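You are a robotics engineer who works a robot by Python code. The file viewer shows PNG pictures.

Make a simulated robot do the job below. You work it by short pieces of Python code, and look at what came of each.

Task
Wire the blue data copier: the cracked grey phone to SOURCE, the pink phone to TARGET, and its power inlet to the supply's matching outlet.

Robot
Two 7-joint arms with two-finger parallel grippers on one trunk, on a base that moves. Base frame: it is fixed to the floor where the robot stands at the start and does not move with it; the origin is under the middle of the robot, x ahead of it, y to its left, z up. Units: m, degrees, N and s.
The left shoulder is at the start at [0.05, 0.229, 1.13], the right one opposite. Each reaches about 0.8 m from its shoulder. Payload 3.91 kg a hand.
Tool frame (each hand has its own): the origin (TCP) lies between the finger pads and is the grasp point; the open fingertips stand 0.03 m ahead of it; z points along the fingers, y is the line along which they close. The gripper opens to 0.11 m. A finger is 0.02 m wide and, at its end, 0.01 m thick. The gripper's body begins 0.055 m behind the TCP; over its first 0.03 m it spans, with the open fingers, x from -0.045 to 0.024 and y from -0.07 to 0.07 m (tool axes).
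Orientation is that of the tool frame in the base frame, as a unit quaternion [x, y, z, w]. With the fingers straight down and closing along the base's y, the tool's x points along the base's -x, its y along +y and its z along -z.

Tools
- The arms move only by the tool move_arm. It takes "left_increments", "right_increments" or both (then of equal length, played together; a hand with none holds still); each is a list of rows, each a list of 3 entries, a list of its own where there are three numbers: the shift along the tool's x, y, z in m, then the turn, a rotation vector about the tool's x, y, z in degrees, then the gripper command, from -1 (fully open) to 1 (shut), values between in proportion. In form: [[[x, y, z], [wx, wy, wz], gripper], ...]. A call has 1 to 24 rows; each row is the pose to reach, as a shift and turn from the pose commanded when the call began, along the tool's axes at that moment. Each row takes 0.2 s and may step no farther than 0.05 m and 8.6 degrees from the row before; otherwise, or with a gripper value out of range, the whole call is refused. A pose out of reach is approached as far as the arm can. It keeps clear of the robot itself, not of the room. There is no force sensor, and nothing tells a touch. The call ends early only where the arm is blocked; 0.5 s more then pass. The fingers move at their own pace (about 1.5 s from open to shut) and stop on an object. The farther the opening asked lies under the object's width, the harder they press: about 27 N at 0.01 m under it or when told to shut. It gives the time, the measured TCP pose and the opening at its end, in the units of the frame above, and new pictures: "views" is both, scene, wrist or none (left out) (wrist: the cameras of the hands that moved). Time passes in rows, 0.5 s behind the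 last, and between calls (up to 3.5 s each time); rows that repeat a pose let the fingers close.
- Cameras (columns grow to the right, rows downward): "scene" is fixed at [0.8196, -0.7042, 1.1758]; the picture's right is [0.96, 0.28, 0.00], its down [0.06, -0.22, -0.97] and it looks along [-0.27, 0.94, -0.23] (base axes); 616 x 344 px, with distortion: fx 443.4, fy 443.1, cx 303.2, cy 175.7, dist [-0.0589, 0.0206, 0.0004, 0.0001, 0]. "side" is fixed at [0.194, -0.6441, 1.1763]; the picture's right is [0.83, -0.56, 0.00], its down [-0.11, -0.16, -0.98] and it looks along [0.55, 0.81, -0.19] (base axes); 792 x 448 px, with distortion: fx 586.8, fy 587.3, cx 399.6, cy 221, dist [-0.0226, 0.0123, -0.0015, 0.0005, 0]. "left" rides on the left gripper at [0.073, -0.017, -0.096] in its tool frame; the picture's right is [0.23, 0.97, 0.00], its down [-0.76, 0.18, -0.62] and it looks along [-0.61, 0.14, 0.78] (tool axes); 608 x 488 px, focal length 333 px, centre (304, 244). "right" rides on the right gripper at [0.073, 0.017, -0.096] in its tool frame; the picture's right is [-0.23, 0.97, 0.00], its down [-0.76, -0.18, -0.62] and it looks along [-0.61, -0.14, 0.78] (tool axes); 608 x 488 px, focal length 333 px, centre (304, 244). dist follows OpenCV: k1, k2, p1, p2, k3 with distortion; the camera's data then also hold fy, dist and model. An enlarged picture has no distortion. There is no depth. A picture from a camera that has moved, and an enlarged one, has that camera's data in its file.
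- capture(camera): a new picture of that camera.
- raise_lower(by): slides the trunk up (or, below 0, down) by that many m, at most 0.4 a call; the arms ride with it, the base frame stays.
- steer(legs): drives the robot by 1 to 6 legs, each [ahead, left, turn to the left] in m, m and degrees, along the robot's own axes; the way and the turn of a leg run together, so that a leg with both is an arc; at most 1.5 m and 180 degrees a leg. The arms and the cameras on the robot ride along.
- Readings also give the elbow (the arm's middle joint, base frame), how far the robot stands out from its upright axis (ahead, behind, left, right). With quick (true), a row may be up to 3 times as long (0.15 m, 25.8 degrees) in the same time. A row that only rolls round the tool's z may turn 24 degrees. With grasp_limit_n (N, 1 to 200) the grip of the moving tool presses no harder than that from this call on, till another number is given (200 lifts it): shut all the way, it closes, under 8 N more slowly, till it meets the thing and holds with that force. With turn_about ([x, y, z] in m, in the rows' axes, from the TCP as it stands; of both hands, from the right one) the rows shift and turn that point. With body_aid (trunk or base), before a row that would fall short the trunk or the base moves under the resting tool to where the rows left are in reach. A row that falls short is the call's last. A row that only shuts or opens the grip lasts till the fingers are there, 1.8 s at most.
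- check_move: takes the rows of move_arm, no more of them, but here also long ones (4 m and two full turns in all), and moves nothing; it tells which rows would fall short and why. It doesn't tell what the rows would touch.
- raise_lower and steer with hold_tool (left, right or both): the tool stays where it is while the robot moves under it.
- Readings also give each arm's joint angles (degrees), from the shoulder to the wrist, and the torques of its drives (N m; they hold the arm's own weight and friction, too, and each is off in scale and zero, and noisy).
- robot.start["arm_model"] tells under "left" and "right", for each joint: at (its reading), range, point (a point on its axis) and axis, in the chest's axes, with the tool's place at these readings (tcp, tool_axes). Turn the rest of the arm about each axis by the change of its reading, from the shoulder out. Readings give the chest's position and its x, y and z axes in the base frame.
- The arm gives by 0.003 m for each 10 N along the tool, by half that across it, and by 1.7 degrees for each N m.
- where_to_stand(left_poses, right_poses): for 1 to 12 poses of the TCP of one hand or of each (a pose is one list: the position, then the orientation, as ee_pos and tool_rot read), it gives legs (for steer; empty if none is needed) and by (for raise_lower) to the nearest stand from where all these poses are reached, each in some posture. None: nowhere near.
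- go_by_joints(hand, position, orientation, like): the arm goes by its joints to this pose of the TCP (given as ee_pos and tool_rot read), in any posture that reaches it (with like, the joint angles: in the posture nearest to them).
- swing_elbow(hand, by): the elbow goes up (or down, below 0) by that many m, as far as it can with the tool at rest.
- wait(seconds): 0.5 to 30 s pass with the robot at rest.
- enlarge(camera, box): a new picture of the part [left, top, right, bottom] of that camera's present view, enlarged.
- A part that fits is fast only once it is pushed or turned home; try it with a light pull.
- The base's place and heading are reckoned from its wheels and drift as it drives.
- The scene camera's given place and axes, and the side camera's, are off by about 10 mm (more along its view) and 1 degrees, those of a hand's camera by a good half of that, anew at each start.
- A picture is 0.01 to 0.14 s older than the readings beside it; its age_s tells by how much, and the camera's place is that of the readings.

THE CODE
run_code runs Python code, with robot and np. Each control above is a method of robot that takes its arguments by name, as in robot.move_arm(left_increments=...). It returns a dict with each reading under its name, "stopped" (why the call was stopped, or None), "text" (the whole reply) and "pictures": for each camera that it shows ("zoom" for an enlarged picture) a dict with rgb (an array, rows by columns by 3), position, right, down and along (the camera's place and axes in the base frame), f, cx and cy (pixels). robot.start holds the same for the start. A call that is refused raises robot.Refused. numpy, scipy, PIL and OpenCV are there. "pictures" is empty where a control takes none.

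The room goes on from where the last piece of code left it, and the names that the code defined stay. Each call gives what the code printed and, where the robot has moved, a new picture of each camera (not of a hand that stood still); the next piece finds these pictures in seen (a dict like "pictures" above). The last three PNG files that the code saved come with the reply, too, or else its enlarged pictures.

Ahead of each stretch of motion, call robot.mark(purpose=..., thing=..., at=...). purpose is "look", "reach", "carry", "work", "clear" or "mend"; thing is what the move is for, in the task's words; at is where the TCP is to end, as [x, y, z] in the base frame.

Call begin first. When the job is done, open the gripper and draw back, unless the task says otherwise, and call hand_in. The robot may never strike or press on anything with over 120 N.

Request:
begin()

```text
The code runs in /workdir/runs/start0.
clock: 0.0
left_ee_pos: [0.2402, 0.1589, 1.1356]
left_tool_rot: [0.0, 1.0, -0.001, 0.0]
left_opening: 0.1102
left_joint angles: [116.8, 47.9, -69.6, 132.6, -48.1, 104.7, -86.2]
left_joint torques: [5.93, -1.94, 4.97, -4.68, 0.03, -0.12, -0.01]
left_elbow: [0.2447, 0.4442, 1.2361]
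right_ee_pos: [0.2816, -0.0653, 1.11]
right_tool_rot: [0.001, 1.0, 0.002, -0.001]
right_opening: 0.1101
right_joint angles: [107.8, 27.3, -71.4, 122.2, -61.7, 102.8, -79.0]
right_joint torques: [9.74, -0.24, 5.18, -1.24, 0.14, -0.01, -0.03]
right_elbow: [0.3187, -0.3506, 1.2244]
trunk travel left (down, up): [-0.35, 0.153]
robot x, y, heading: [0.001, -0.0014, -0.0]
stands out: [0.384, 0.295, 0.513, 0.418]
chest position: [0.0002, -0.0007, 1.131]
chest axes: [[1.0, 0.0, 0.0], [0.0, 1.0, 0.0], [0.0, 0.0, 1.0]]
at 0 s; pictures: scene, right, left, side
```

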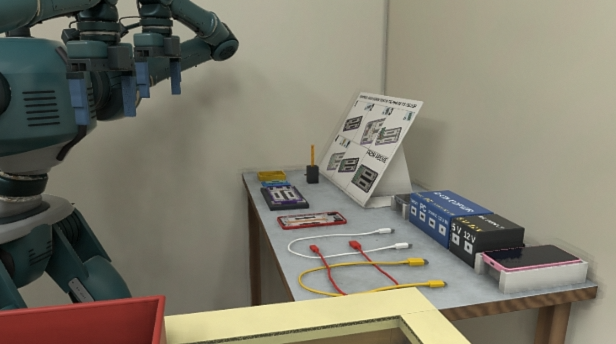

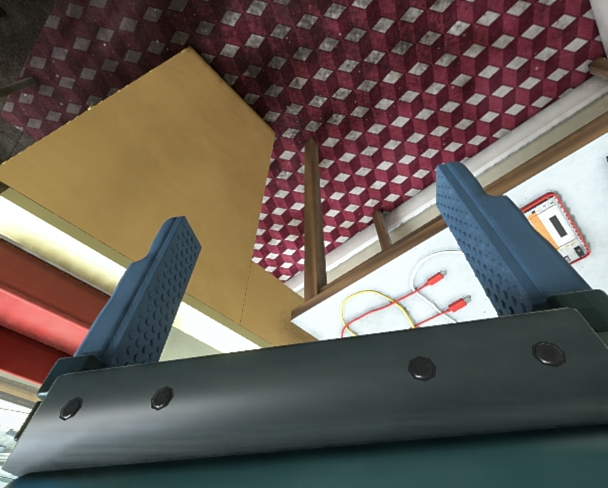

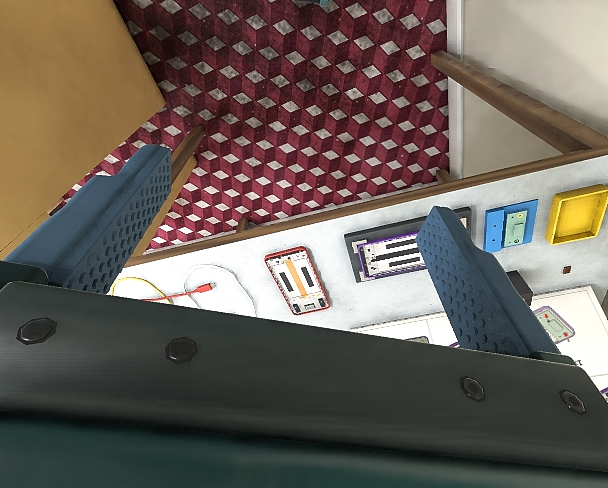

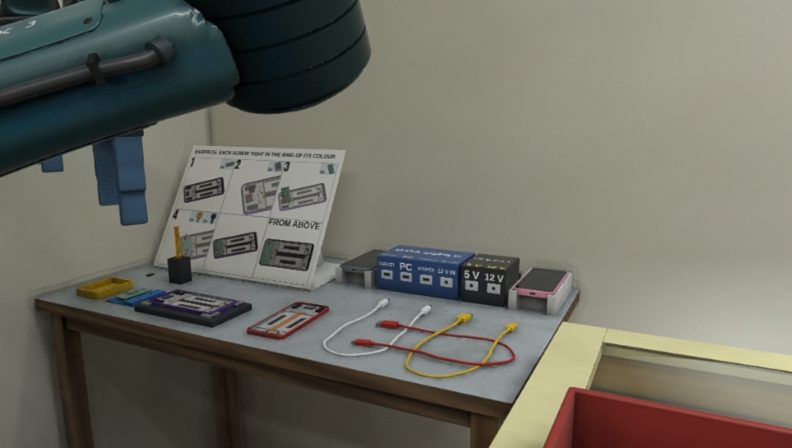

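```python
from PIL import Image
import cv2, json
def sv(p,name):
    Image.fromarray(p['rgb']).save(name)
print(robot.start.keys())
for k,v in robot.start['pictures'].items():
    print(k,{a:b for a,b in v.items() if a!='rgb'})
print(robot.start['arm_model'])
r=robot.enlarge(camera='side',box=[330,230,470,320]); sv(r['pictures']['zoom'],'a.png'); print(r['text'])
Z={}
Z['s1']=r['pictures']['zoom']
r=robot.enlarge(camera='side',box=[450,240,590,330]); sv(r['pictures']['zoom'],'b.png'); Z['s2']=r['pictures']['zoom']
r=robot.enlarge(camera='side',box=[310,280,540,400]); sv(r['pictures']['zoom'],'c.png'); Z['s3']=r['pictures']['zoom']
print({a:b for a,b in Z['s3'].items() if a!='rgb'},Z['s3']['rgb'].shape)
```

```text
dict_keys(['stopped', 'text', 'clock', 'left_ee_pos', 'left_tool_rot', 'left_opening', 'left_joint angles', 'left_joint torques', 'left_elbow', 'right_ee_pos', 'right_tool_rot', 'right_opening', 'right_joint angles', 'right_joint torques', 'right_elbow', 'trunk travel left (down, up)', 'robot x, y, heading', 'stands out', 'chest position', 'chest axes', 'pictures', 'arm_model'])
scene {'position': array([ 0.8196, -0.7042,  1.1758]), 'right': array([0.9614, 0.2752, 0.    ]), 'down': array([ 0.0623, -0.2176, -0.9741]), 'along': array([-0.2681,  0.9364, -0.2263]), 'f': 443.4, 'cx': 303.2, 'cy': 175.7, 'fy': 443.1, 'dist': array([-0.0589,  0.0206,  0.0004,  0.0001,  0.    ]), 'model': 'radial', 'age_s': 0.101}
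right {'position': array([ 0.208 , -0.0488,  1.2041]), 'right': array([0.2303, 0.9731, 0.0024]), 'down': array([ 0.7609, -0.1816,  0.6228]), 'along': array([ 0.6066, -0.1416, -0.7823]), 'f': 333.0, 'cx': 304.0, 'cy': 244.0, 'age_s': 0.018}
left {'position': array([0.1687, 0.1425, 1.2331]), 'right': array([-0.2287,  0.9735, -0.0019]), 'down': array([0.7617, 0.1801, 0.6224]), 'along': array([ 0.6062,  0.1409, -0.7827]), 'f': 333.0, 'cx': 304.0, 'cy': 244.0, 'age_s': 0.034}
side {'position': array([ 0.194 , -0.6441,  1.1763]), 'right': array([ 0.8273, -0.5617,  0.    ]), 'down': array([-0.1089, -0.1604, -0.981 ]), 'along': array([ 0.551 ,  0.8117, -0.1938]), 'f': 586.8, 'cx': 399.6, 'cy': 221.0, 'fy': 587.3, 'dist': array([-0.0226,  0.0123, -0.0015,  0.0005,  0.    ]), 'model': 'radial', 'age_s': 0.096}
{'left': {'at': [116.82, 47.91, -69.56, 132.59, -48.1, 104.74, -86.16], 'range': [[-66.0, 170.0], [-23.0, 147.0], [-147.0, 147.0], [2.0, 144.0], [-164.0, 164.0], [-115.0, 115.0], [-172.0, 172.0]], 'point': [[0.05, 0.1646, 0.0], [0.05, 0.229, 0.0], [0.1056, 0.298, 0.0281], [0.2447, 0.4465, 0.1062], [0.2536, 0.3563, 0.1437], [0.2406, 0.1595, 0.1959], [0.2406, 0.1595, 0.1409]], 'axis': [[0.0, -1.0, 0.0], [-0.4512, 0.0, 0.8924], [-0.5982, -0.7421, -0.3024], [0.654, -0.2341, -0.7193], [0.0639, 0.9646, -0.2558], [0.9978, -0.066, 0.0003], [-0.0002, 0.0015, 1.0]], 'slides': [False, False, False, False, False, False, False], 'tcp': [0.2406, 0.1593, 0.0059], 'tool_axes': [[-1.0, -0.001, -0.0002], [-0.001, 1.0, -0.0015], [0.0002, -0.0015, -1.0]]}, 'right': {'at': [107.84, 27.29, -71.45, 122.25, -61.69, 102.8, -79.01], 'range': [[-66.0, 170.0], [-23.0, 147.0], [-147.0, 147.0], [2.0, 144.0], [-164.0, 164.0], [-115.0, 115.0], [-172.0, 172.0]], 'point': [[0.05, -0.1646, 0.0], [0.05, -0.229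, 0.0], [0.1287, -0.2716, 0.0253], [0.3186, -0.3543, 0.0931], [0.3186, -0.2612, 0.1238], [0.2811, -0.0659, 0.1694], [0.2811, -0.0658, 0.1144]], 'axis': [[0.0, -1.0, 0.0], [0.3063, 0.0, -0.9519], [0.846, -0.4585, 0.2722], [-0.4292, -0.2827, 0.8578], [-0.1838, 0.9572, 0.2235], [-0.9821, -0.1884, -0.0007], [0.0003, 0.0021, -1.0]], 'slides': [False, False, False, False, False, False, False], 'tcp': [0.2812, -0.0655, -0.0206], 'tool_axes': [[-1.0, 0.0023, -0.0003], [0.0023, 1.0, 0.0021], [0.0003, 0.0021, -1.0]]}}
4.96 times; it has an f, cx and cy of its own
{'position': array([ 0.194 , -0.6441,  1.1763]), 'right': array([ 0.8273, -0.5617,  0.    ]), 'down': array([-0.1089, -0.1604, -0.981 ]), 'along': array([ 0.551 ,  0.8117, -0.1938]), 'f': 2013.4, 'cx': 308.6, 'cy': -186.0, 'age_s': 0.096} (447, 792, 3)
at 0 s; pictures: a.png, b.png, c.png
```

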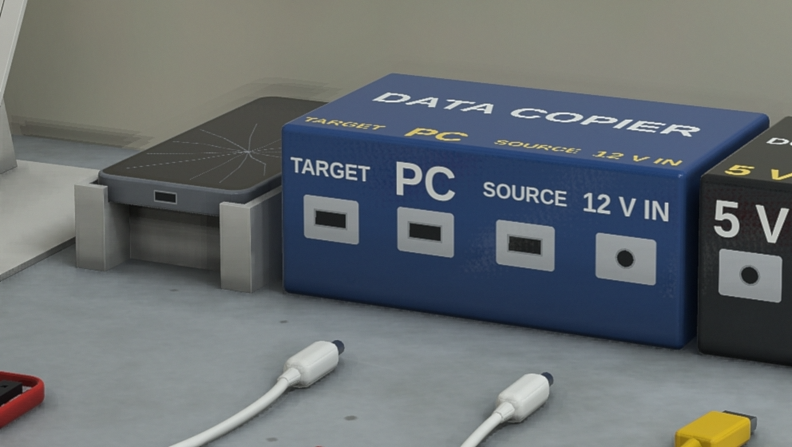

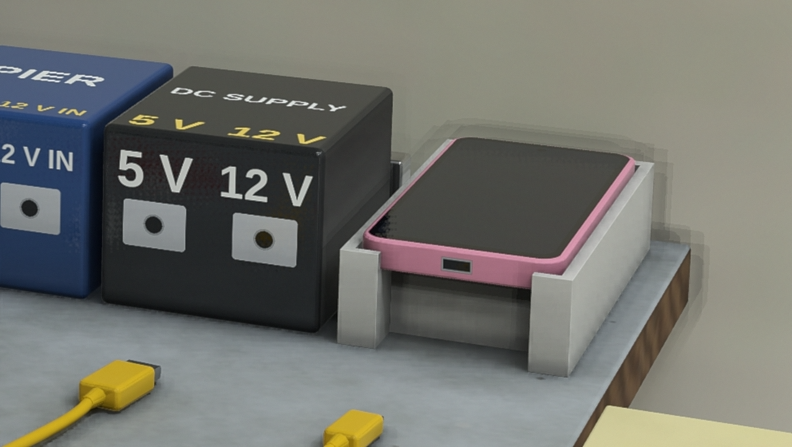

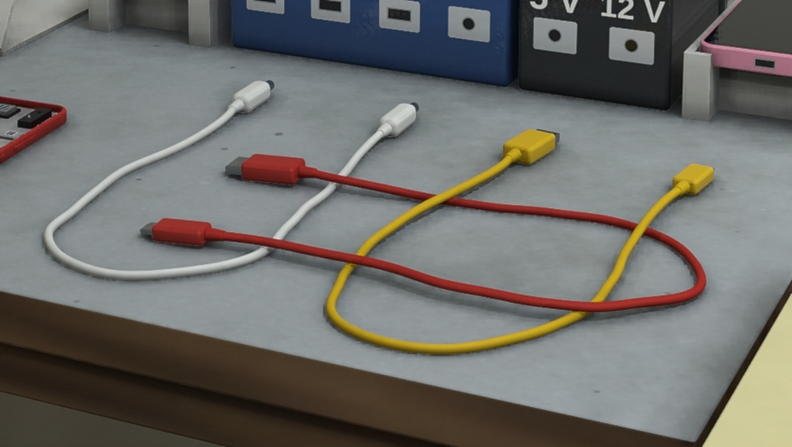

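```python
r=robot.enlarge(camera='scene',box=[275,215,455,305]); sv(r['pictures']['zoom'],'a.png'); Z['c1']=r['pictures']['zoom']
r=robot.enlarge(camera='scene',box=[380,180,500,270]); sv(r['pictures']['zoom'],'b.png'); Z['c2']=r['pictures']['zoom']
r=robot.enlarge(camera='scene',box=[440,210,610,310]); sv(r['pictures']['zoom'],'c.png'); Z['c3']=r['pictures']['zoom']
```

```text
at 0 s; pictures: a.png, b.png, c.png
```

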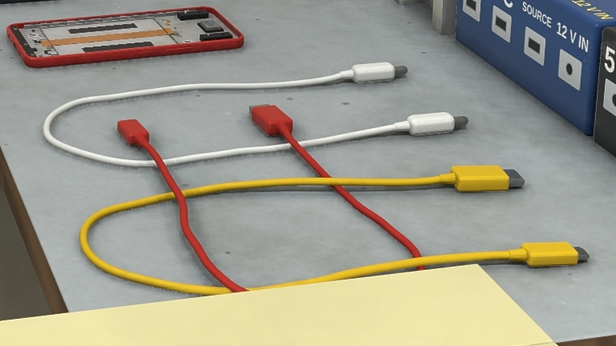

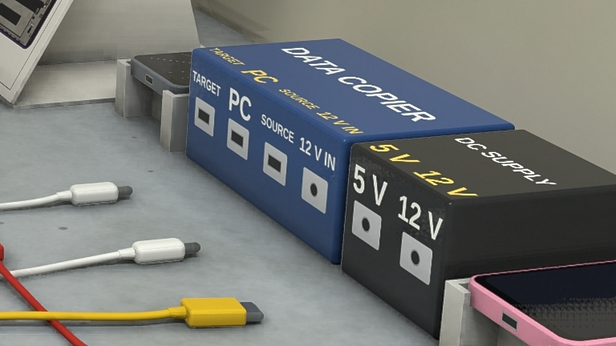

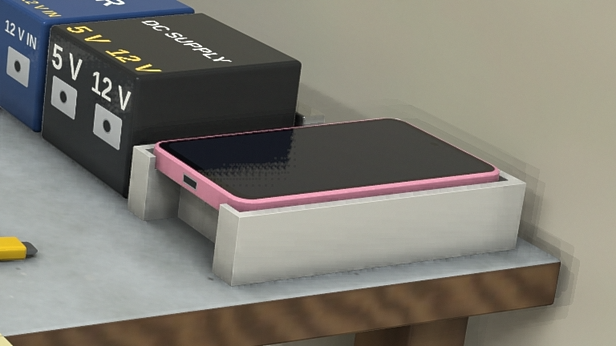

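```python
def ray(p,u,v):
    x=(u-p['cx'])/p['f']; y=(v-p['cy'])/p.get('fy',p['f'])
    if 'dist' in p:
        q=cv2.undistortPoints(np.array([[[x,y]]],float),np.eye(3),np.array(p['dist'],float))[0,0]; x,y=q
    d=np.array(p['along'])+x*np.array(p['right'])+y*np.array(p['down'])
    return np.array(p['position'],float),d/np.linalg.norm(d)
def tri(*obs):
    A=np.zeros((3,3));b=np.zeros(3);rs=[]
    for p,u,v in obs:
        o,d=ray(p,u,v); M=np.eye(3)-np.outer(d,d); A+=M;b+=M@o; rs.append((o,M))
    X=np.linalg.solve(A,b)
    return X,[float(np.linalg.norm(M@(X-o))) for o,M in rs]
def onz(p,u,v,z):
    o,d=ray(p,u,v); return o+d*(z-o[2])/d[2]
def proj(p,X):
    d=np.array(X)-np.array(p['position']); z=d@np.array(p['along'])
    x=d@np.array(p['right'])/z; y=d@np.array(p['down'])/z
    if 'dist' in p:
        k1,k2,p1,p2,k3=p['dist']; r2=x*x+y*y; s=1+k1*r2+k2*r2*r2
        x,y=x*s+2*p1*x*y+p2*(r2+2*x*x), y*s+p1*(r2+2*y*y)+2*p2*x*y
    return np.array([p['cx']+p['f']*x,p['cy']+p.get('fy',p['f'])*y])
np.set_printoptions(precision=4,suppress=True)
S=robot.start['pictures']
pts={'TARGET':[('s1',331,219),('c2',204,116)],'PC':[('s1',425,232),('c2',238,139)],'SOURCE':[('s1',525,245),('c2',274,164)],'12IN':[('s1',625,258),('c2',314,190)],
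'5V':[('s2',154,224),('c2',366,224)],'12V':[('s2',264,239),('c2',415,258)],'pink':[('s2',456,265),('c3',190,183)],'grey':[('s1',165,197),('c2',149,79)],
'w1':[('s3',254,96),('c1',373,72)],'w2':[('s3',399,119),('c1',431,124)],'yA':[('s3',530,146),('c1',481,178)],'yC':[('s3',694,179),('c1',549,254)],
'rA':[('s3',273,169),('c1',271,119)],'rC':[('s3',180,231),('c1',133,131)],
'copier_bl':[('s1',286,291),('c2',188,156)],'copier_br':[('s1',686,348),('c2',334,264)],'copier_tl':[('s1',283,125),('c2',193,50)],'pinkstand':[('s2',567,376),('c3',232,285)],
'tablecorner_far':[('s2',691,249),('c3',560,262)]}
for k,o in pts.items():
    print(k,*tri(*[(Z[a],u,v) for a,u,v in o]))
print(tri((S['side'],35,298),(S['scene'],241,172)))
print(tri((S['side'],562,323),(S['scene'],416,288)))
```

```text
TARGET [0.7959 0.2887 0.861 ] [0.00992345633826417, 0.009923456338264231]
PC [0.8165 0.2533 0.8603] [0.009334383474268855, 0.009334383474268917]
SOURCE [0.8366 0.2152 0.8605] [0.008686623159771343, 0.008686623159771206]
12IN [0.8571 0.1799 0.8603] [0.008227686681048126, 0.008227686681048087]
5V [0.8812 0.1365 0.8604] [0.007788310492270079, 0.00778831049227013]
12V [0.9018 0.0997 0.8599] [0.007057843286442643, 0.007057843286442731]
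pink [0.9366 0.0389 0.859 ] [0.005935843528556331, 0.005935843528556472]
grey [0.7587 0.3554 0.8612] [0.010916179517374603, 0.010916179517374685]
w1 [0.7394 0.213  0.8337] [0.009487831578796901, 0.009487831578796778]
w2 [0.7806 0.1403 0.8327] [0.008103065454690505, 0.008103065454690537]
yA [0.8114 0.0742 0.8316] [0.007511807453772675, 0.0075118074537727595]
yC [ 0.8463 -0.0032  0.8308] [0.006414586521084816, 0.006414586521084954]
rA [0.6896 0.1187 0.8334] [0.00885054127347636, 0.008850541273476233]
rC [0.6156 0.0804 0.8328] [0.008704127618025791, 0.008704127618026103]
copier_bl [0.7872 0.309  0.8279] [0.010295030687249669, 0.010295030687249688]
copier_br [0.8687 0.1575 0.8289] [0.008151384279844054, 0.008151384279844204]
copier_tl [0.7867 0.309  0.8961] [0.00973944096732408, 0.009739440967324178]
pinkstand [0.9538 0.0015 0.8254] [0.005758390772863574, 0.0057583907728635895]
tablecorner_far [1.115  0.0787 0.8218] [0.005895599303534957, 0.005895599303534868]
(array([0.2157, 0.6333, 0.8328]), [0.01822149349859104, 0.018221493498590906])
(array([ 0.8157, -0.1294,  0.8832]), [0.005102850474409967, 0.005102850474409766])
at 0 s; pictures: none, as the robot has not moved
```

```python
th=np.radians(29.4); U=np.array([np.cos(th),np.sin(th),0]); V=np.array([-np.sin(th),np.cos(th),0]); ZZ=np.array([0,0,1.])
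def uv(X): return np.array([X@U,X@V,X[2]])
def xyz(u,v,z): return u*U+v*V+z*ZZ
for n,c,u,v,z in [('counter floor corner','right',190,46,0),('counter floor far','right',275,135,0),('counter floor corner L','left',166,104,0),('leg','right',311,140,0),('leg L','left',196,128,0),('leg far left','left',436,58,0),('base bit','left',312,5,0.1),('leg back','right',378,210,0),('legback L','left',441,172,0),('table corner','right',292,318,0.825),('table edge','right',607,130,0.825),('table edge L','left',125,265,0.825),('table edge L','left',607,155,0.825),
 ('ctop','right',2,185,0.88),('ctop','right',245,330,0.88),('ctop','side',562,323,0.88),('ctop','side',492,447,0.88),('ctop','scene',416,288,0.88),('ctop','scene',166,317,0.88),('ctop','side',791,358,0.88)]:
    X=onz(S[c],u,v,z); print(n,X,uv(X))
def L(p,pp,z=0.83):
    P=np.array([onz(p,u,v,z) for u,v in pp]); return np.linalg.norm(np.diff(P,axis=0),axis=1).sum()
print('white',L(Z['s3'],[(238,104),(185,143),(120,172),(65,218),(48,240),(65,263),(130,275),(220,268),(268,250),(320,200),(360,150),(385,130)]))
print('yellow',L(Z['s3'],[(510,157),(450,195),(385,232),(345,270),(331,310),(360,337),(430,349),(510,337),(590,308),(620,265),(645,220),(680,188)]))
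print('red',L(Z['s3'],[(303,172),(380,188),(460,202),(600,217),(660,235),(700,275),(690,296),(610,306),(500,296),(420,276),(340,255),(210,234)]))
for k in pts: print(k,uv(tri(*[(Z[a],u,v) for a,u,v in pts[k]])[0]))
r=robot.enlarge(camera='scene',box=[0,0,300,344]); sv(r['pictures']['zoom'],'a.png')
Image.fromarray(S['right']['rgb']).resize((1216,976),Image.LANCZOS).save('b.png')
Image.fromarray(S['left']['rgb']).resize((1216,976),Image.LANCZOS).save('c.png')
```

```text
counter floor corner [ 0.2866 -0.4317  0.    ] [ 0.0378 -0.5168  0.    ]
counter floor far [ 0.62   -0.2525  0.    ] [ 0.4162 -0.5244  0.    ]
counter floor corner L [ 0.6186 -0.2572  0.    ] [ 0.4127 -0.5277  0.    ]
leg [ 0.6688 -0.1282  0.    ] [ 0.5197 -0.44    0.    ]
leg L [ 0.681  -0.1508  0.    ] [ 0.5193 -0.4657  0.    ]
leg far left [0.2669 0.6071 0.    ] [0.5306 0.3979 0.    ]
base bit [0.2185 0.1748 0.1   ] [0.2761 0.045  0.1   ]
leg back [1.0343 0.0839 0.    ] [ 0.9423 -0.4346  0.    ]
legback L [0.6353 0.8174 0.    ] [0.9548 0.4002 0.    ]
table corner [ 0.6597 -0.1766  0.825 ] [ 0.4881 -0.4777  0.825 ]
table edge [0.4201 0.2588 0.825 ] [0.493  0.0193 0.825 ]
table edge L [ 0.5959 -0.0615  0.825 ] [ 0.489  -0.3461  0.825 ]
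table edge L [0.2522 0.5625 0.825 ] [0.4959 0.3663 0.825 ]
ctop [ 0.3032 -0.4081  0.88  ] [ 0.0639 -0.5044  0.88  ]
ctop [ 0.6053 -0.2369  0.88  ] [ 0.411  -0.5035  0.88  ]
ctop [ 0.8126 -0.134   0.88  ] [ 0.6421 -0.5157  0.88  ]
ctop [ 0.5246 -0.3025  0.88  ] [ 0.3085 -0.5211  0.88  ]
ctop [ 0.8159 -0.1116  0.88  ] [ 0.6561 -0.4978  0.88  ]
ctop [ 0.5191 -0.277   0.88  ] [ 0.3163 -0.4962  0.88  ]
ctop [ 0.9475 -0.3681  0.88  ] [ 0.6447 -0.7858  0.88  ]
white 0.46853441121645856
yellow 0.4610619287289412
red 0.45057053259237906
TARGET [ 0.8351 -0.1392  0.861 ]
PC [ 0.8357 -0.1801  0.8603]
SOURCE [ 0.8345 -0.2231  0.8605]
12IN [ 0.835  -0.264   0.8603]
5V [ 0.8347 -0.3136  0.8604]
12V [ 0.8346 -0.3558  0.8599]
pink [ 0.8351 -0.4259  0.859 ]
grey [ 0.8355 -0.0629  0.8612]
w1 [ 0.7487 -0.1774  0.8337]
w2 [ 0.749  -0.2609  0.8327]
yA [ 0.7433 -0.3337  0.8316]
yC [ 0.7357 -0.4182  0.8308]
rA [ 0.6591 -0.2351  0.8334]
rC [ 0.5758 -0.2322  0.8328]
copier_bl [ 0.8375 -0.1172  0.8279]
copier_br [ 0.8341 -0.2892  0.8289]
copier_tl [ 0.8371 -0.117   0.8961]
pinkstand [ 0.8317 -0.4669  0.8254]
tablecorner_far [ 1.01   -0.4788  0.8218]
at 0 s; pictures: a.png, b.png, c.png
```

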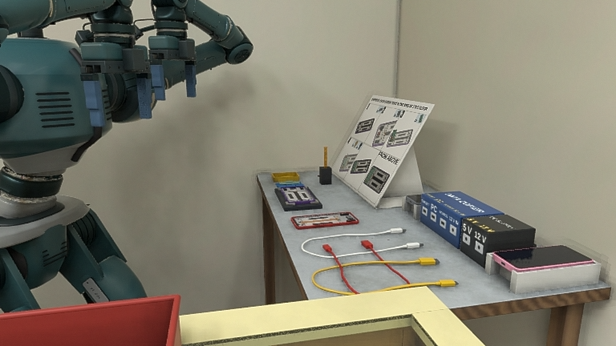

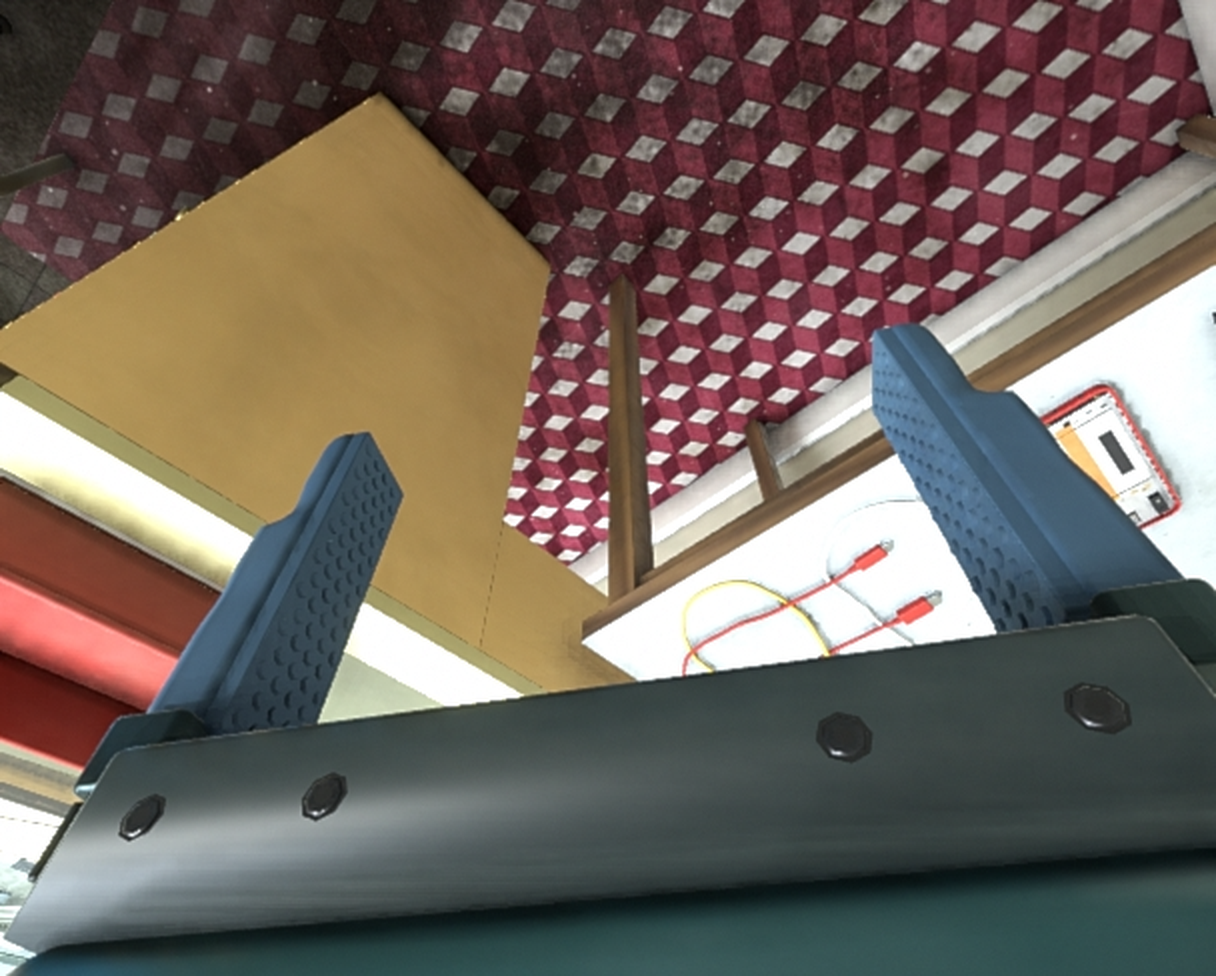

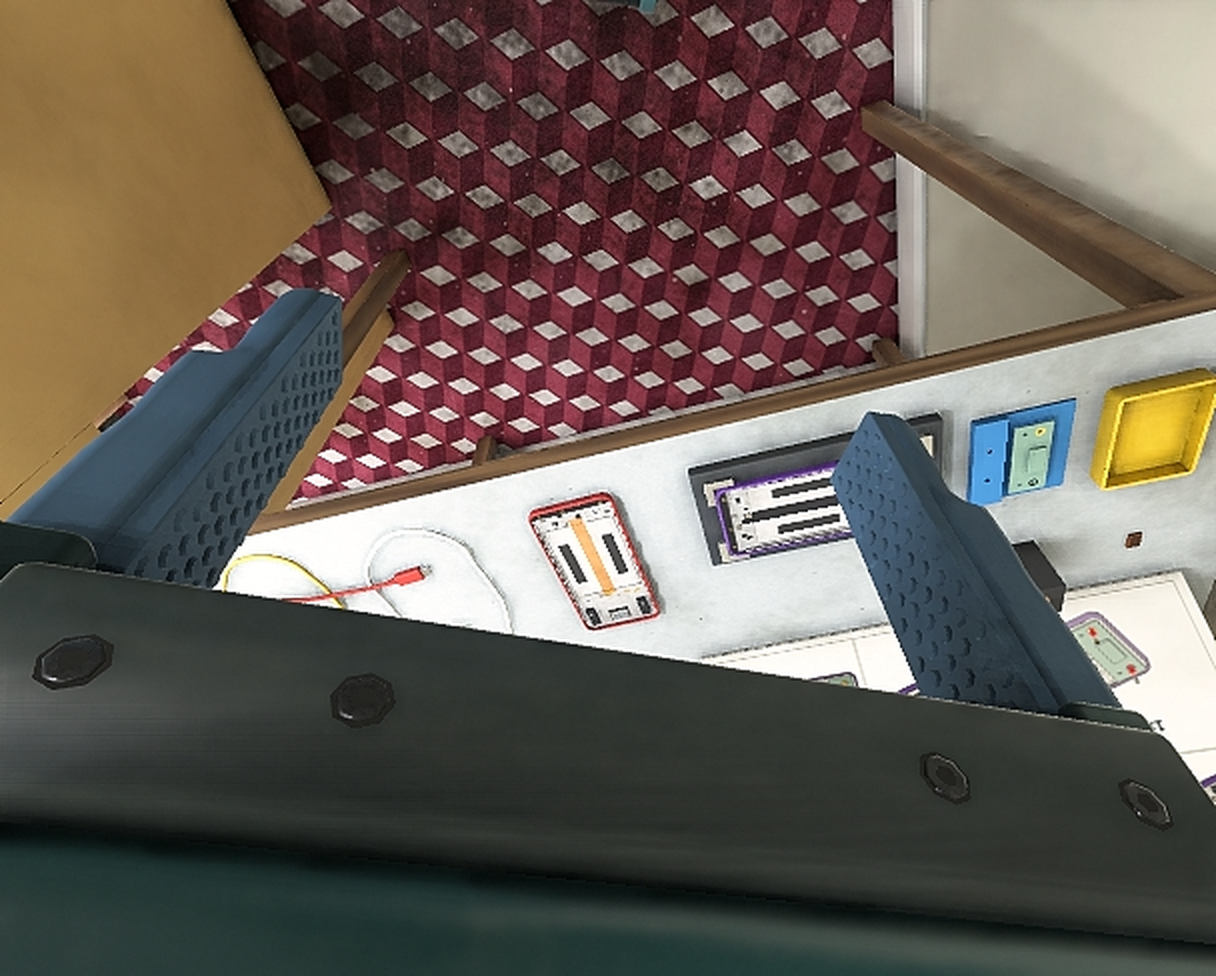

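```python
def ony(p,u,v,y):
    o,d=ray(p,u,v); return o+d*(y-o[1])/d[1]
for u,v in [(72,203),(75,209),(100,245),(110,262),(131,295),(96,122),(60,160)]:
    print((u,v),[ony(S['scene'],u,v,y) for y in (-0.1,0,0.1)])
from scipy.spatial.transform import Rotation as Rot
from scipy.optimize import least_squares
AM=robot.start['arm_model']
def fk(h,q):
    m=AM[h]; R=np.eye(3); t=np.zeros(3); P=[]
    for i in range(7):
        p=np.array(m['point'][i]); a=np.array(m['axis'][i]); a=a/np.linalg.norm(a)
        P.append(R@p+t)
        Ri=Rot.from_rotvec(a*np.radians(q[i]-m['at'][i])).as_matrix()
        t=t+R@(p-Ri@p); R=R@Ri
    return R@np.array(m['tcp'])+t, R@np.array(m['tool_axes']).T, P
def Rtool(yaw,tilt=0):
    # yaw: heading of tool -x (deg, base frame); tilt: fingers lean forward
    R0=np.array([[-1,0,0],[0,1,0],[0,0,-1.]])
    return Rot.from_euler('z',yaw,degrees=True).as_matrix()@Rot.from_euler('y',-tilt,degrees=True).as_matrix()@R0
def quat(R): return Rot.from_matrix(R).as_quat()
for h in ('left','right'):
    P=np.array(AM[h]['point']); print(h,np.linalg.norm(P[3]-P[1]),np.linalg.norm(P[5]-P[3]),np.linalg.norm(P[5]-P[1]),np.linalg.norm(fk(h,[90,0,0,2,0,0,0])[2][5]-P[1]),[np.linalg.norm(fk(h,[90,0,0,e,0,0,0])[2][5]-P[1]) for e in (10,20,30,45,60)])
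def pose(u,v,z,yaw,tilt=0): return [*map(float,xyz(u,v,z)),*map(float,quat(Rtool(29.4+yaw,tilt)))]
for tilt in (0,15):
    Lp=[pose(.576,-.232,.855,90,0),pose(.815,-.063,.885,0,tilt),pose(.659,-.235,.855,90,0),pose(.815,-.223,.885,0,tilt)]
    Rp=[pose(.736,-.418,.855,0,tilt),pose(.815,-.426,.885,0,tilt),pose(.743,-.334,.855,0,tilt),pose(.815,-.139,.885,0,tilt),pose(.815,-.356,.885,0,tilt)]
    print(robot.where_to_stand(left_poses=Lp,right_poses=Rp)['text'])
    print(robot.where_to_stand(right_poses=Lp+Rp)['text'])
r=robot.enlarge(camera='scene',box=[0,160,160,320]); sv(r['pictures']['zoom'],'a.png')
r=robot.enlarge(camera='side',box=[340,300,420,360]); sv(r['pictures']['zoom'],'b.png')
r=robot.enlarge(camera='right',box=[410,255,490,325]); sv(r['pictures']['zoom'],'c.png')
```

```text
(72, 203) [array([ 0.2184, -0.1   ,  0.9526]), array([0.1189, 0.    , 0.9156]), array([0.0194, 0.1   , 0.8787])]
(75, 209) [array([ 0.2235, -0.1   ,  0.9418]), array([0.1248, 0.    , 0.9031]), array([0.0262, 0.1   , 0.8644])]
(100, 245) [array([ 0.2697, -0.1   ,  0.8788]), array([0.1787, 0.    , 0.8296]), array([0.0876, 0.1   , 0.7805])]
(110, 262) [array([ 0.2874, -0.1   ,  0.8484]), array([0.1993, 0.    , 0.7942]), array([0.1112, 0.1   , 0.74  ])]
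(131, 295) [array([ 0.3252, -0.1   ,  0.7894]), array([0.2434, 0.    , 0.7254]), array([0.1616, 0.1   , 0.6615])]
(96, 122) [array([ 0.2893, -0.1   ,  1.0985]), array([ 0.2015, -0.    ,  1.0857]), array([0.1137, 0.1   , 1.0729])]
(60, 160) [array([ 0.2033, -0.1   ,  1.0298]), array([0.1013, 0.    , 1.0056]), array([-0.0007,  0.1   ,  0.9815])]
left 0.31063287012162766 0.30071897179925317 0.28202024750006865 0.6106468203163289 [np.float64(0.6112059328702689), np.float64(0.6077195525332877), np.float64(0.5996093081737237), np.float64(0.5789188519446724), np.float64(0.5483261952405339)]
right 0.31066647711009954 0.3006700849768729 0.3297046860449515 0.6106316233928544 [np.float64(0.6111862856321347), np.float64(0.607694496670458), np.float64(0.5995790538138537), np.float64(0.5788812818466532), np.float64(0.5482820032475193)]
legs: [[0.3, 0.15, 0.0], [0.0, 0.0, 15.0]]
by: 0.0
legs: [[0.3, 0.15, 0.0], [0.0, 0.0, 30.0]]
by: 0.1
legs: [[0.3, 0.075, 0.0], [0.0, 0.0, 15.0]]
by: 0.0
legs: [[0.3, 0.15, 0.0], [0.0, 0.0, 15.0]]
by: 0.0
at 0 s; pictures: scene, side, a.png, b.png, c.png
```

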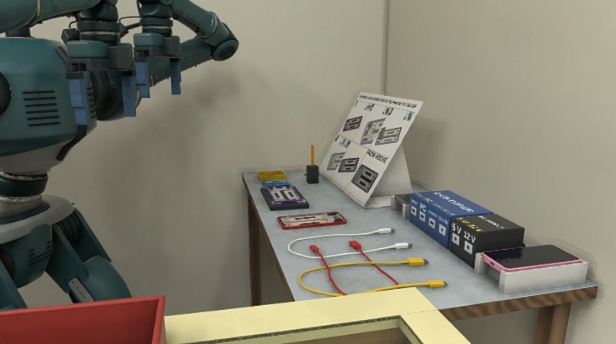

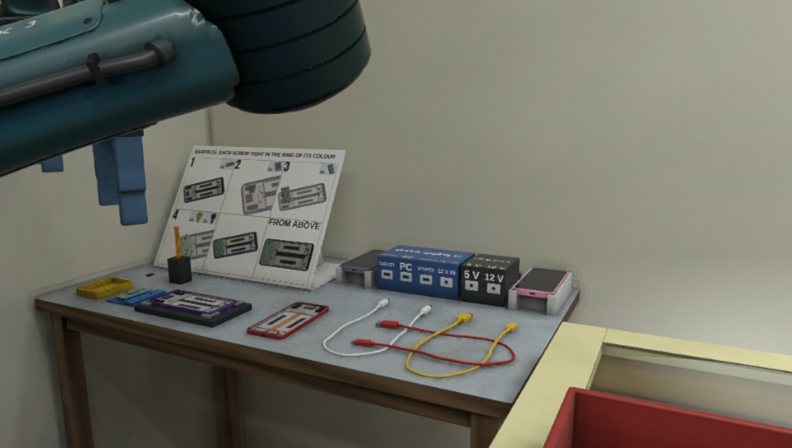

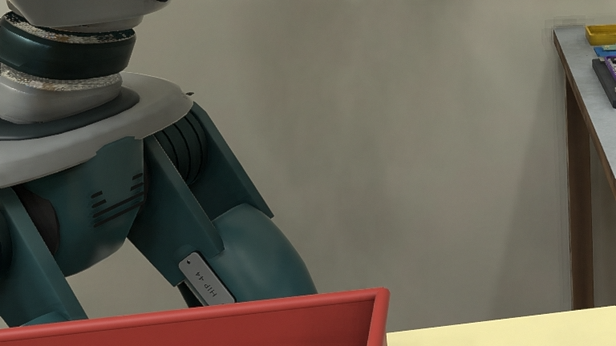

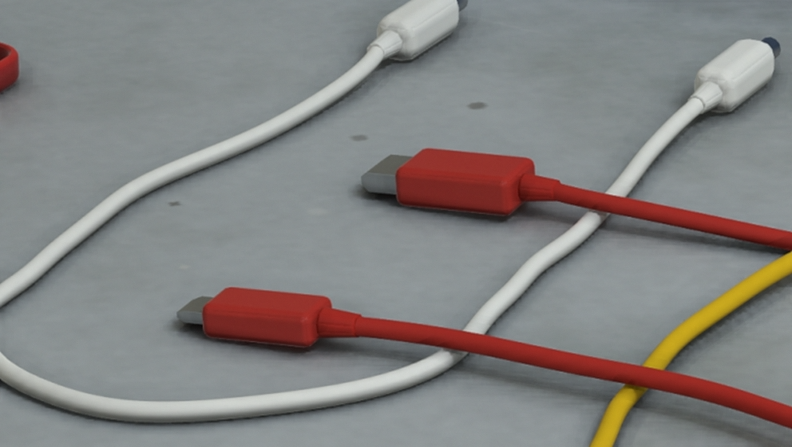

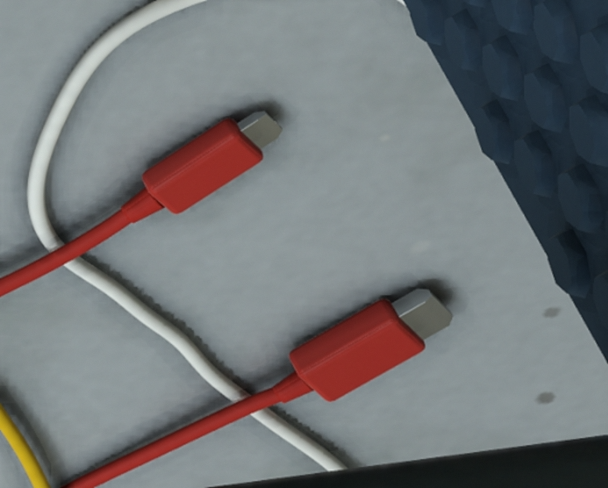

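```python
for u,v in [(447,5),(448,100),(450,165)]: print('wall foot',uv(onz(S['left'],u,v,0)))
print('wall foot R',uv(onz(S['right'],590,10,0)),uv(onz(S['right'],603,45,0)))
print('sheet top right',uv(tri((S['side'],346,150),(S['scene'],423,101))[0]),'bottom right',uv(tri((S['side'],311,290),(S['scene'],364,207))[0]),'top left',uv(tri((S['side'],193,146),(S['scene'],360,93))[0]))
print('bin corner',uv(tri((S['side'],569,388),(S['scene'],165,296))[0]))
def ik(h,stand,u,v,z,yaw,tilt,q0,zc=1.131):
    ub,vb,hd=stand
    Rb=Rot.from_euler('z',hd,degrees=True).as_matrix(); pb=xyz(ub,vb,zc)
    p=Rb.T@(xyz(u,v,z)-pb); R=Rb.T@Rtool(29.4+yaw,tilt)
    rg=np.array(AM[h]['range'])
    def f(q):
        a,b,_=fk(h,q); return np.r_[(a-p)*1000,Rot.from_matrix(b@R.T).as_rotvec()*300,(q-q0)*0.01]
    s=least_squares(f,np.clip(q0,rg[:,0]+1,rg[:,1]-1),bounds=(rg[:,0],rg[:,1]))
    a,b,P=fk(h,s.x)
    return s.x,np.linalg.norm(s.fun[:6]),uv(Rb@P[3]+pb)
for stand in [(0.29,-0.09,25),(0.29,-0.09,29.4)]:
    q=np.array(AM['right']['at']); print(stand)
    for t in [(.576,-.232,.855,90),(.815,-.063,.885,0),(.659,-.235,.855,90),(.815,-.223,.885,0),(.736,-.418,.855,0),(.815,-.426,.885,0),(.743,-.334,.855,0),(.815,-.139,.885,0),(.749,-.177,.855,0),(.815,-.356,.885,0)]:
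        q,e,el=ik('right',stand,*t,0,q); print(t,q.round(0),round(e,2),el)
r=robot.enlarge(camera='left',box=[240,0,380,100]); sv(r['pictures']['zoom'],'a.png')
r=robot.enlarge(camera='side',box=[340,252,380,282]); sv(r['pictures']['zoom'],'b.png'); Z['sg']=r['pictures']['zoom']
r=robot.enlarge(camera='side',box=[510,277,550,307]); sv(r['pictures']['zoom'],'c.png'); Z['sp']=r['pictures']['zoom']
```

```text
wall foot [0.3946 0.4356 0.    ]
wall foot [0.6768 0.433  0.    ]
wall foot [ 0.9334  0.4356 -0.    ]
wall foot R [0.7884 0.4323 0.    ] [0.915  0.4367 0.    ]
sheet top right [ 0.9177 -0.0008  1.0958] bottom right [ 0.7661 -0.0064  0.8319] top left [0.912  0.4311 1.0943]
bin corner [ 0.3239 -0.5797  0.9473]
(0.29, -0.09, 25)
(0.576, -0.232, 0.855, 90) [ 126.   12. -147.  133.  -90.   33. -172.] 2.34 [ 0.575  -0.3966  1.2956]
(0.815, -0.063, 0.885, 0) [ 103.  -12. -130.   55.  -51.   65. -131.] 0.01 [ 0.6221 -0.264   1.1882]
(0.659, -0.235, 0.855, 90) [ 122.   12. -147.  123.  -93.   34. -172.] 43.92 [ 0.5853 -0.3946  1.2796]
(0.815, -0.223, 0.885, 0) [ 111.   10. -137.   76.  -54.   58. -138.] 0.0 [ 0.6114 -0.3849  1.2259]
(0.736, -0.418, 0.855, 0) [ 117.   42. -147.   97.  -70.   52. -146.] 0.0 [ 0.5265 -0.5364  1.2253]
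(0.815, -0.426, 0.885, 0) [ 111.   35. -139.   76.  -61.   61. -159.] 0.0 [ 0.5591 -0.5067  1.2108]
(0.743, -0.334, 0.855, 0) [ 115.   31. -143.   98.  -69.   50. -135.] 0.0 [ 0.5647 -0.4885  1.2315]
(0.815, -0.139, 0.885, 0) [ 106.    1. -129.   68.  -57.   63. -131.] 0.0 [ 0.6242 -0.3327  1.2034]
(0.749, -0.177, 0.855, 0) [ 111.    8. -135.   90.  -64.   51. -120.] 0.0 [ 0.6132 -0.3744  1.2267]
(0.815, -0.356, 0.885, 0) [ 111.   28. -137.   79.  -61.   60. -149.] 0.0 [ 0.5782 -0.4764  1.216 ]
(0.29, -0.09, 29.4)
(0.576, -0.232, 0.855, 90) [ 110.   35. -132.  136. -100.   58. -172.] 0.02 [ 0.5916 -0.4841  1.2082]
(0.815, -0.063, 0.885, 0) [  98.   -1. -116.   62.  -70.   71. -122.] 0.0 [ 0.648  -0.2964  1.1647]
(0.659, -0.235, 0.855, 90) [ 122.   19. -147.  126.  -95.   38. -172.] 36.43 [ 0.6017 -0.409   1.2721]
(0.815, -0.223, 0.885, 0) [ 113.   16. -138.   82.  -57.   56. -135.] 0.0 [ 0.624  -0.3935  1.2326]
(0.736, -0.418, 0.855, 0) [ 119.   51. -147.  101.  -76.   54. -143.] 0.0 [ 0.5275 -0.5519  1.2154]
(0.815, -0.426, 0.885, 0) [ 113.   43. -139.   81.  -66.   62. -156.] 0.0 [ 0.563  -0.5208  1.2089]
(0.743, -0.334, 0.855, 0) [ 115.   39. -142.  103.  -75.   53. -131.] 0.0 [ 0.5711 -0.5053  1.2226]
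(0.815, -0.139, 0.885, 0) [ 106.    8. -128.   74.  -62.   63. -126.] 0.0 [ 0.6405 -0.3468  1.2046]
(0.749, -0.177, 0.855, 0) [ 110.   16. -133.   95.  -70.   53. -115.] 0.0 [ 0.6289 -0.389   1.2212]
(0.815, -0.356, 0.885, 0) [ 112.   37. -136.   84.  -67.   61. -145.] 0.0 [ 0.5847 -0.4923  1.2121]
at 0 s; pictures: a.png, b.png, c.png
```

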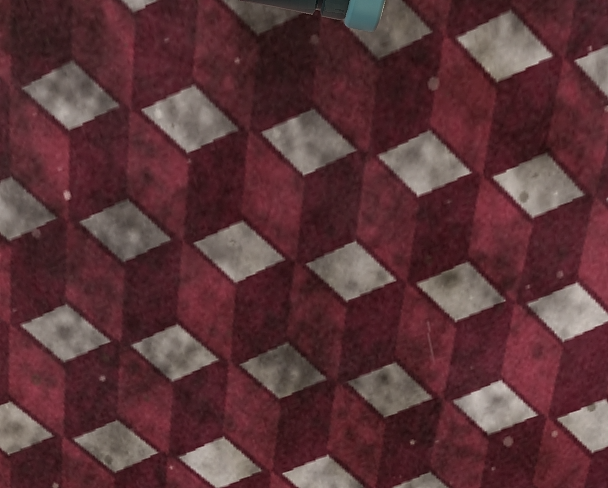

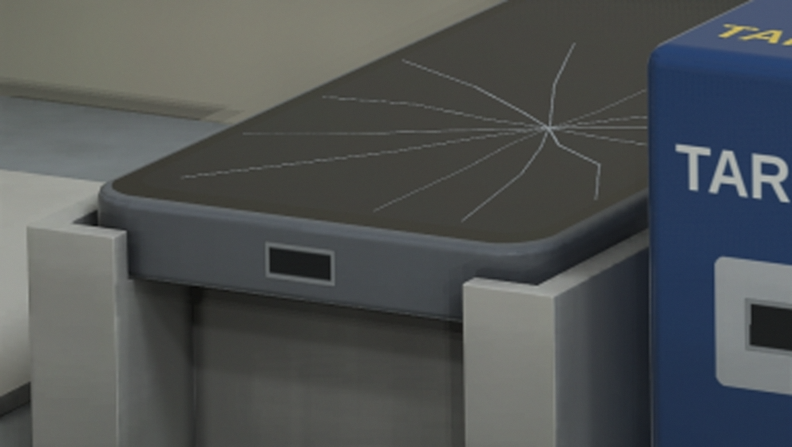

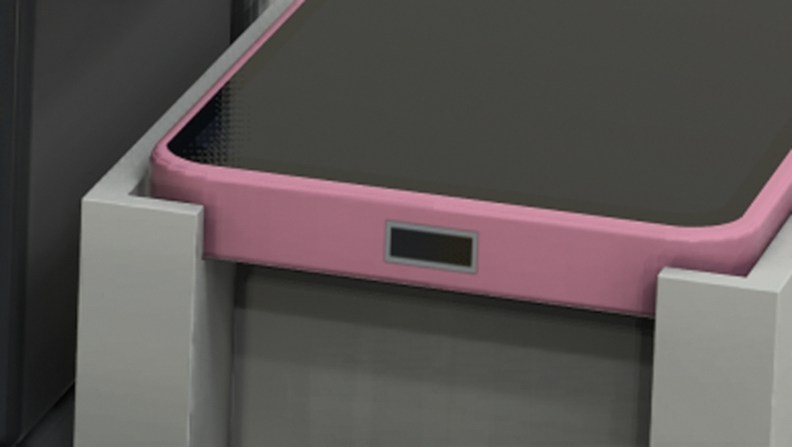

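```python
def tcp_for(u,v,z,yaw,tilt,off=0.026):
    R=Rtool(29.4+yaw,tilt); return uv(xyz(u,v,z)-R[:,2]*off)
def ik2(h,stand,u,v,z,yaw,tilt,q0,zc=1.131):
    ub,vb,hd=stand
    Rb=Rot.from_euler('z',hd,degrees=True).as_matrix(); pb=xyz(ub,vb,zc)
    p=Rb.T@(xyz(*tcp_for(u,v,z,yaw,tilt))-pb); R=Rb.T@Rtool(29.4+yaw,tilt)
    rg=np.array(AM[h]['range']); mid=rg.mean(1); hw=(rg[:,1]-rg[:,0])/2
    def f(q):
        a,b,_=fk(h,q); return np.r_[(a-p)*1000,Rot.from_matrix(b@R.T).as_rotvec()*300,((q-mid)/hw)**4*0.5]
    s=least_squares(f,np.clip(q0,rg[:,0]+1,rg[:,1]-1),bounds=(rg[:,0],rg[:,1]))
    a,b,P=fk(h,s.x)
    return s.x,np.linalg.norm(s.fun[:6]),uv(Rb@P[3]+pb)
for stand in [(0.29,-0.11,20),(0.27,-0.12,15)]:
  for tilt in (25,):
    print(stand,tilt)
    q=np.array(AM['left']['at'])
    for t in [(.576,-.232,.83,90),(.82,-.063,.86,0),(.659,-.235,.83,90),(.82,-.223,.86,0)]:
        q,e,el=ik2('left',stand,*t,tilt,q); print('L',t,q.round(0),round(e,2),el)
    q=np.array(AM['right']['at'])
    for t in [(.736,-.418,.83,0),(.82,-.426,.86,0),(.743,-.334,.83,0),(.82,-.139,.86,0),(.749,-.177,.83,0),(.82,-.356,.86,0)]:
        q,e,el=ik2('right',stand,*t,tilt,q); print('R',t,q.round(0),round(e,2),el)
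r=robot.enlarge(camera='scene',box=[40,0,220,130]); sv(r['pictures']['zoom'],'a.png'); Z['grip']=r['pictures']['zoom']
r=robot.enlarge(camera='side',box=[30,110,190,240]); sv(r['pictures']['zoom'],'b.png'); Z['grip2']=r['pictures']['zoom']
r=robot.enlarge(camera='side',box=[240,135,420,305]); sv(r['pictures']['zoom'],'c.png'); Z['sheet']=r['pictures']['zoom']
```

```text
(0.29, -0.11, 20) 25
L (0.576, -0.232, 0.83, 90) [  88.  -16. -108.   82.  -82.   97.   18.] 0.0 [ 0.6469 -0.0446  1.1135]
L (0.82, -0.063, 0.86, 0) [  89.   35. -103.  106. -120.   75.  -92.] 0.0 [0.6651 0.2229 1.1236]
L (0.659, -0.235, 0.83, 90) [  88.  -15. -108.   68.  -84.   98.    2.] 0.0 [ 0.65   -0.0388  1.1134]
L (0.82, -0.223, 0.86, 0) [  90.    5. -104.   81. -114.   75.  -88.] 0.0 [0.6845 0.0658 1.1267]
R (0.736, -0.418, 0.83, 0) [  78.   58.  -96.  114. -123.   62. -125.] 0.0 [ 0.4343 -0.6224  1.0918]
R (0.82, -0.426, 0.86, 0) [  86.   48.  -98.   95. -111.   60. -135.] 0.0 [ 0.486  -0.5938  1.1136]
R (0.743, -0.334, 0.83, 0) [  81.   45.  -99.  114. -126.   68. -111.] 0.0 [ 0.4963 -0.5831  1.0908]
R (0.82, -0.139, 0.86, 0) [  89.    6. -102.   84. -115.   70. -104.] 0.0 [ 0.6062 -0.4059  1.1205]
R (0.749, -0.177, 0.83, 0) [  87.   16. -106.  104. -123.   72.  -92.] 0.0 [ 0.5902 -0.4578  1.1093]
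R (0.82, -0.356, 0.86, 0) [  87.   40.  -99.   97. -115.   64. -124.] 0.0 [ 0.52   -0.5646  1.1136]
(0.27, -0.12, 15) 25
L (0.576, -0.232, 0.83, 90) [  91.   -9. -110.   87.  -79.   93.   18.] 0.0 [ 0.6521 -0.0518  1.1302]
L (0.82, -0.063, 0.86, 0) [  88.   43. -101.  108. -121.   75.  -94.] 0.0 [0.656  0.2219 1.1184]
L (0.659, -0.235, 0.83, 90) [  91.   -8. -112.   73.  -81.   95.    3.] 0.0 [ 0.6561 -0.0436  1.128 ]
L (0.82, -0.223, 0.86, 0) [  91.   14. -105.   85. -114.   75.  -88.] 0.0 [0.6851 0.0653 1.129 ]
R (0.736, -0.418, 0.83, 0) [  82.   46.  -99.  105. -120.   61. -126.] 0.0 [ 0.4281 -0.6142  1.0965]
R (0.82, -0.426, 0.86, 0) [  87.   35. -100.   84. -107.   59. -139.] 0.0 [ 0.4764 -0.5781  1.1159]
R (0.743, -0.334, 0.83, 0) [  84.   34. -101.  105. -123.   65. -114.] 0.0 [ 0.4812 -0.5712  1.0968]
R (0.82, -0.139, 0.86, 0) [  86.   -4. -100.   71. -114.   69. -112.] 0.0 [ 0.5694 -0.3886  1.108 ]
R (0.749, -0.177, 0.83, 0) [  86.    7. -105.   94. -121.   70.  -99.] 0.0 [ 0.5561 -0.449   1.104 ]
R (0.82, -0.356, 0.86, 0) [  88.   28. -100.   86. -111.   61. -129.] 0.0 [ 0.5046 -0.5471  1.1163]
at 0 s; pictures: a.png, b.png, c.png
```

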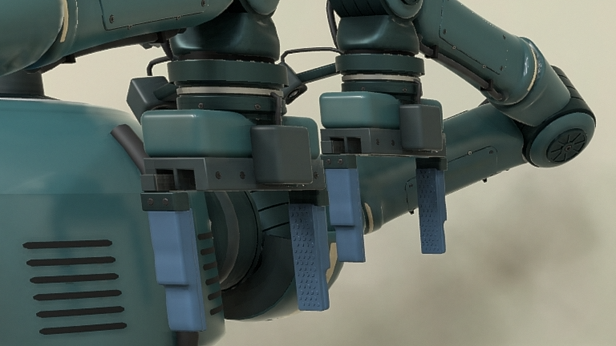

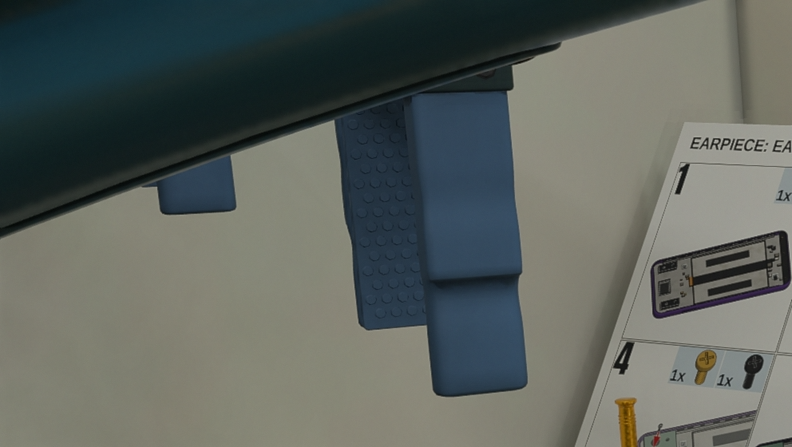

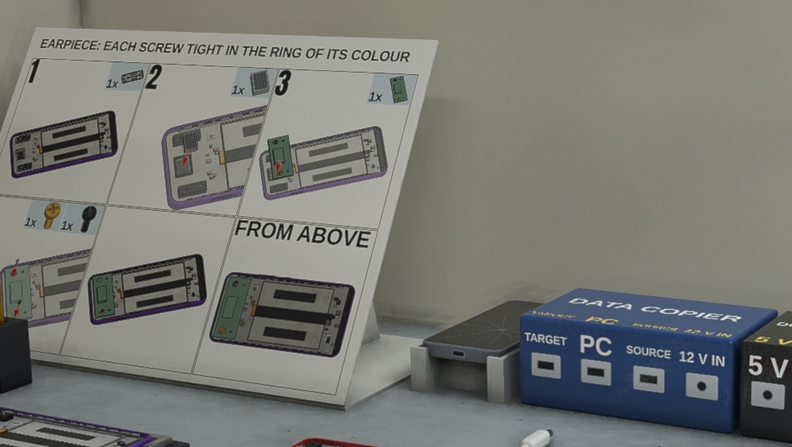

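```python
robot.mark(purpose='reach',thing='the leads on the table, for the data copier',at=[0.567,0.089,1.11])
r=robot.steer(legs=[[0.286,0.005,20]])
print(r['text']); last=r
```

```text
clock: 2.2
left_ee_pos: [0.4438, 0.2921, 1.1354]
left_tool_rot: [-0.183, 0.983, -0.001, 0.0]
left_opening: 0.1102
left_joint angles: [116.8, 47.9, -69.6, 132.6, -48.1, 104.7, -86.2]
left_joint torques: [6.0, -2.15, 5.1, -4.19, 0.03, -0.12, -0.04]
left_elbow: [0.3413, 0.5602, 1.2358]
right_ee_pos: [0.5622, 0.0953, 1.1102]
right_tool_rot: [-0.181, 0.983, 0.001, -0.001]
right_opening: 0.1101
right_joint angles: [107.8, 27.3, -71.4, 122.2, -61.7, 102.8, -79.0]
right_joint torques: [10.18, 0.25, 5.28, -1.9, 0.06, 0.02, 0.0]
right_elbow: [0.7019, -0.1612, 1.223]
trunk travel left (down, up): [-0.35, 0.153]
robot x, y, heading: [0.2764, 0.0535, 20.9]
stands out: [0.384, 0.295, 0.513, 0.418]
chest position: [0.2758, 0.0557, 1.1301]
chest axes: [[0.9328, 0.3604, -0.0002], [-0.3604, 0.9328, -0.0001], [0.0002, 0.0002, 1.0]]
at 2 s; pictures: scene, right, left, side
```

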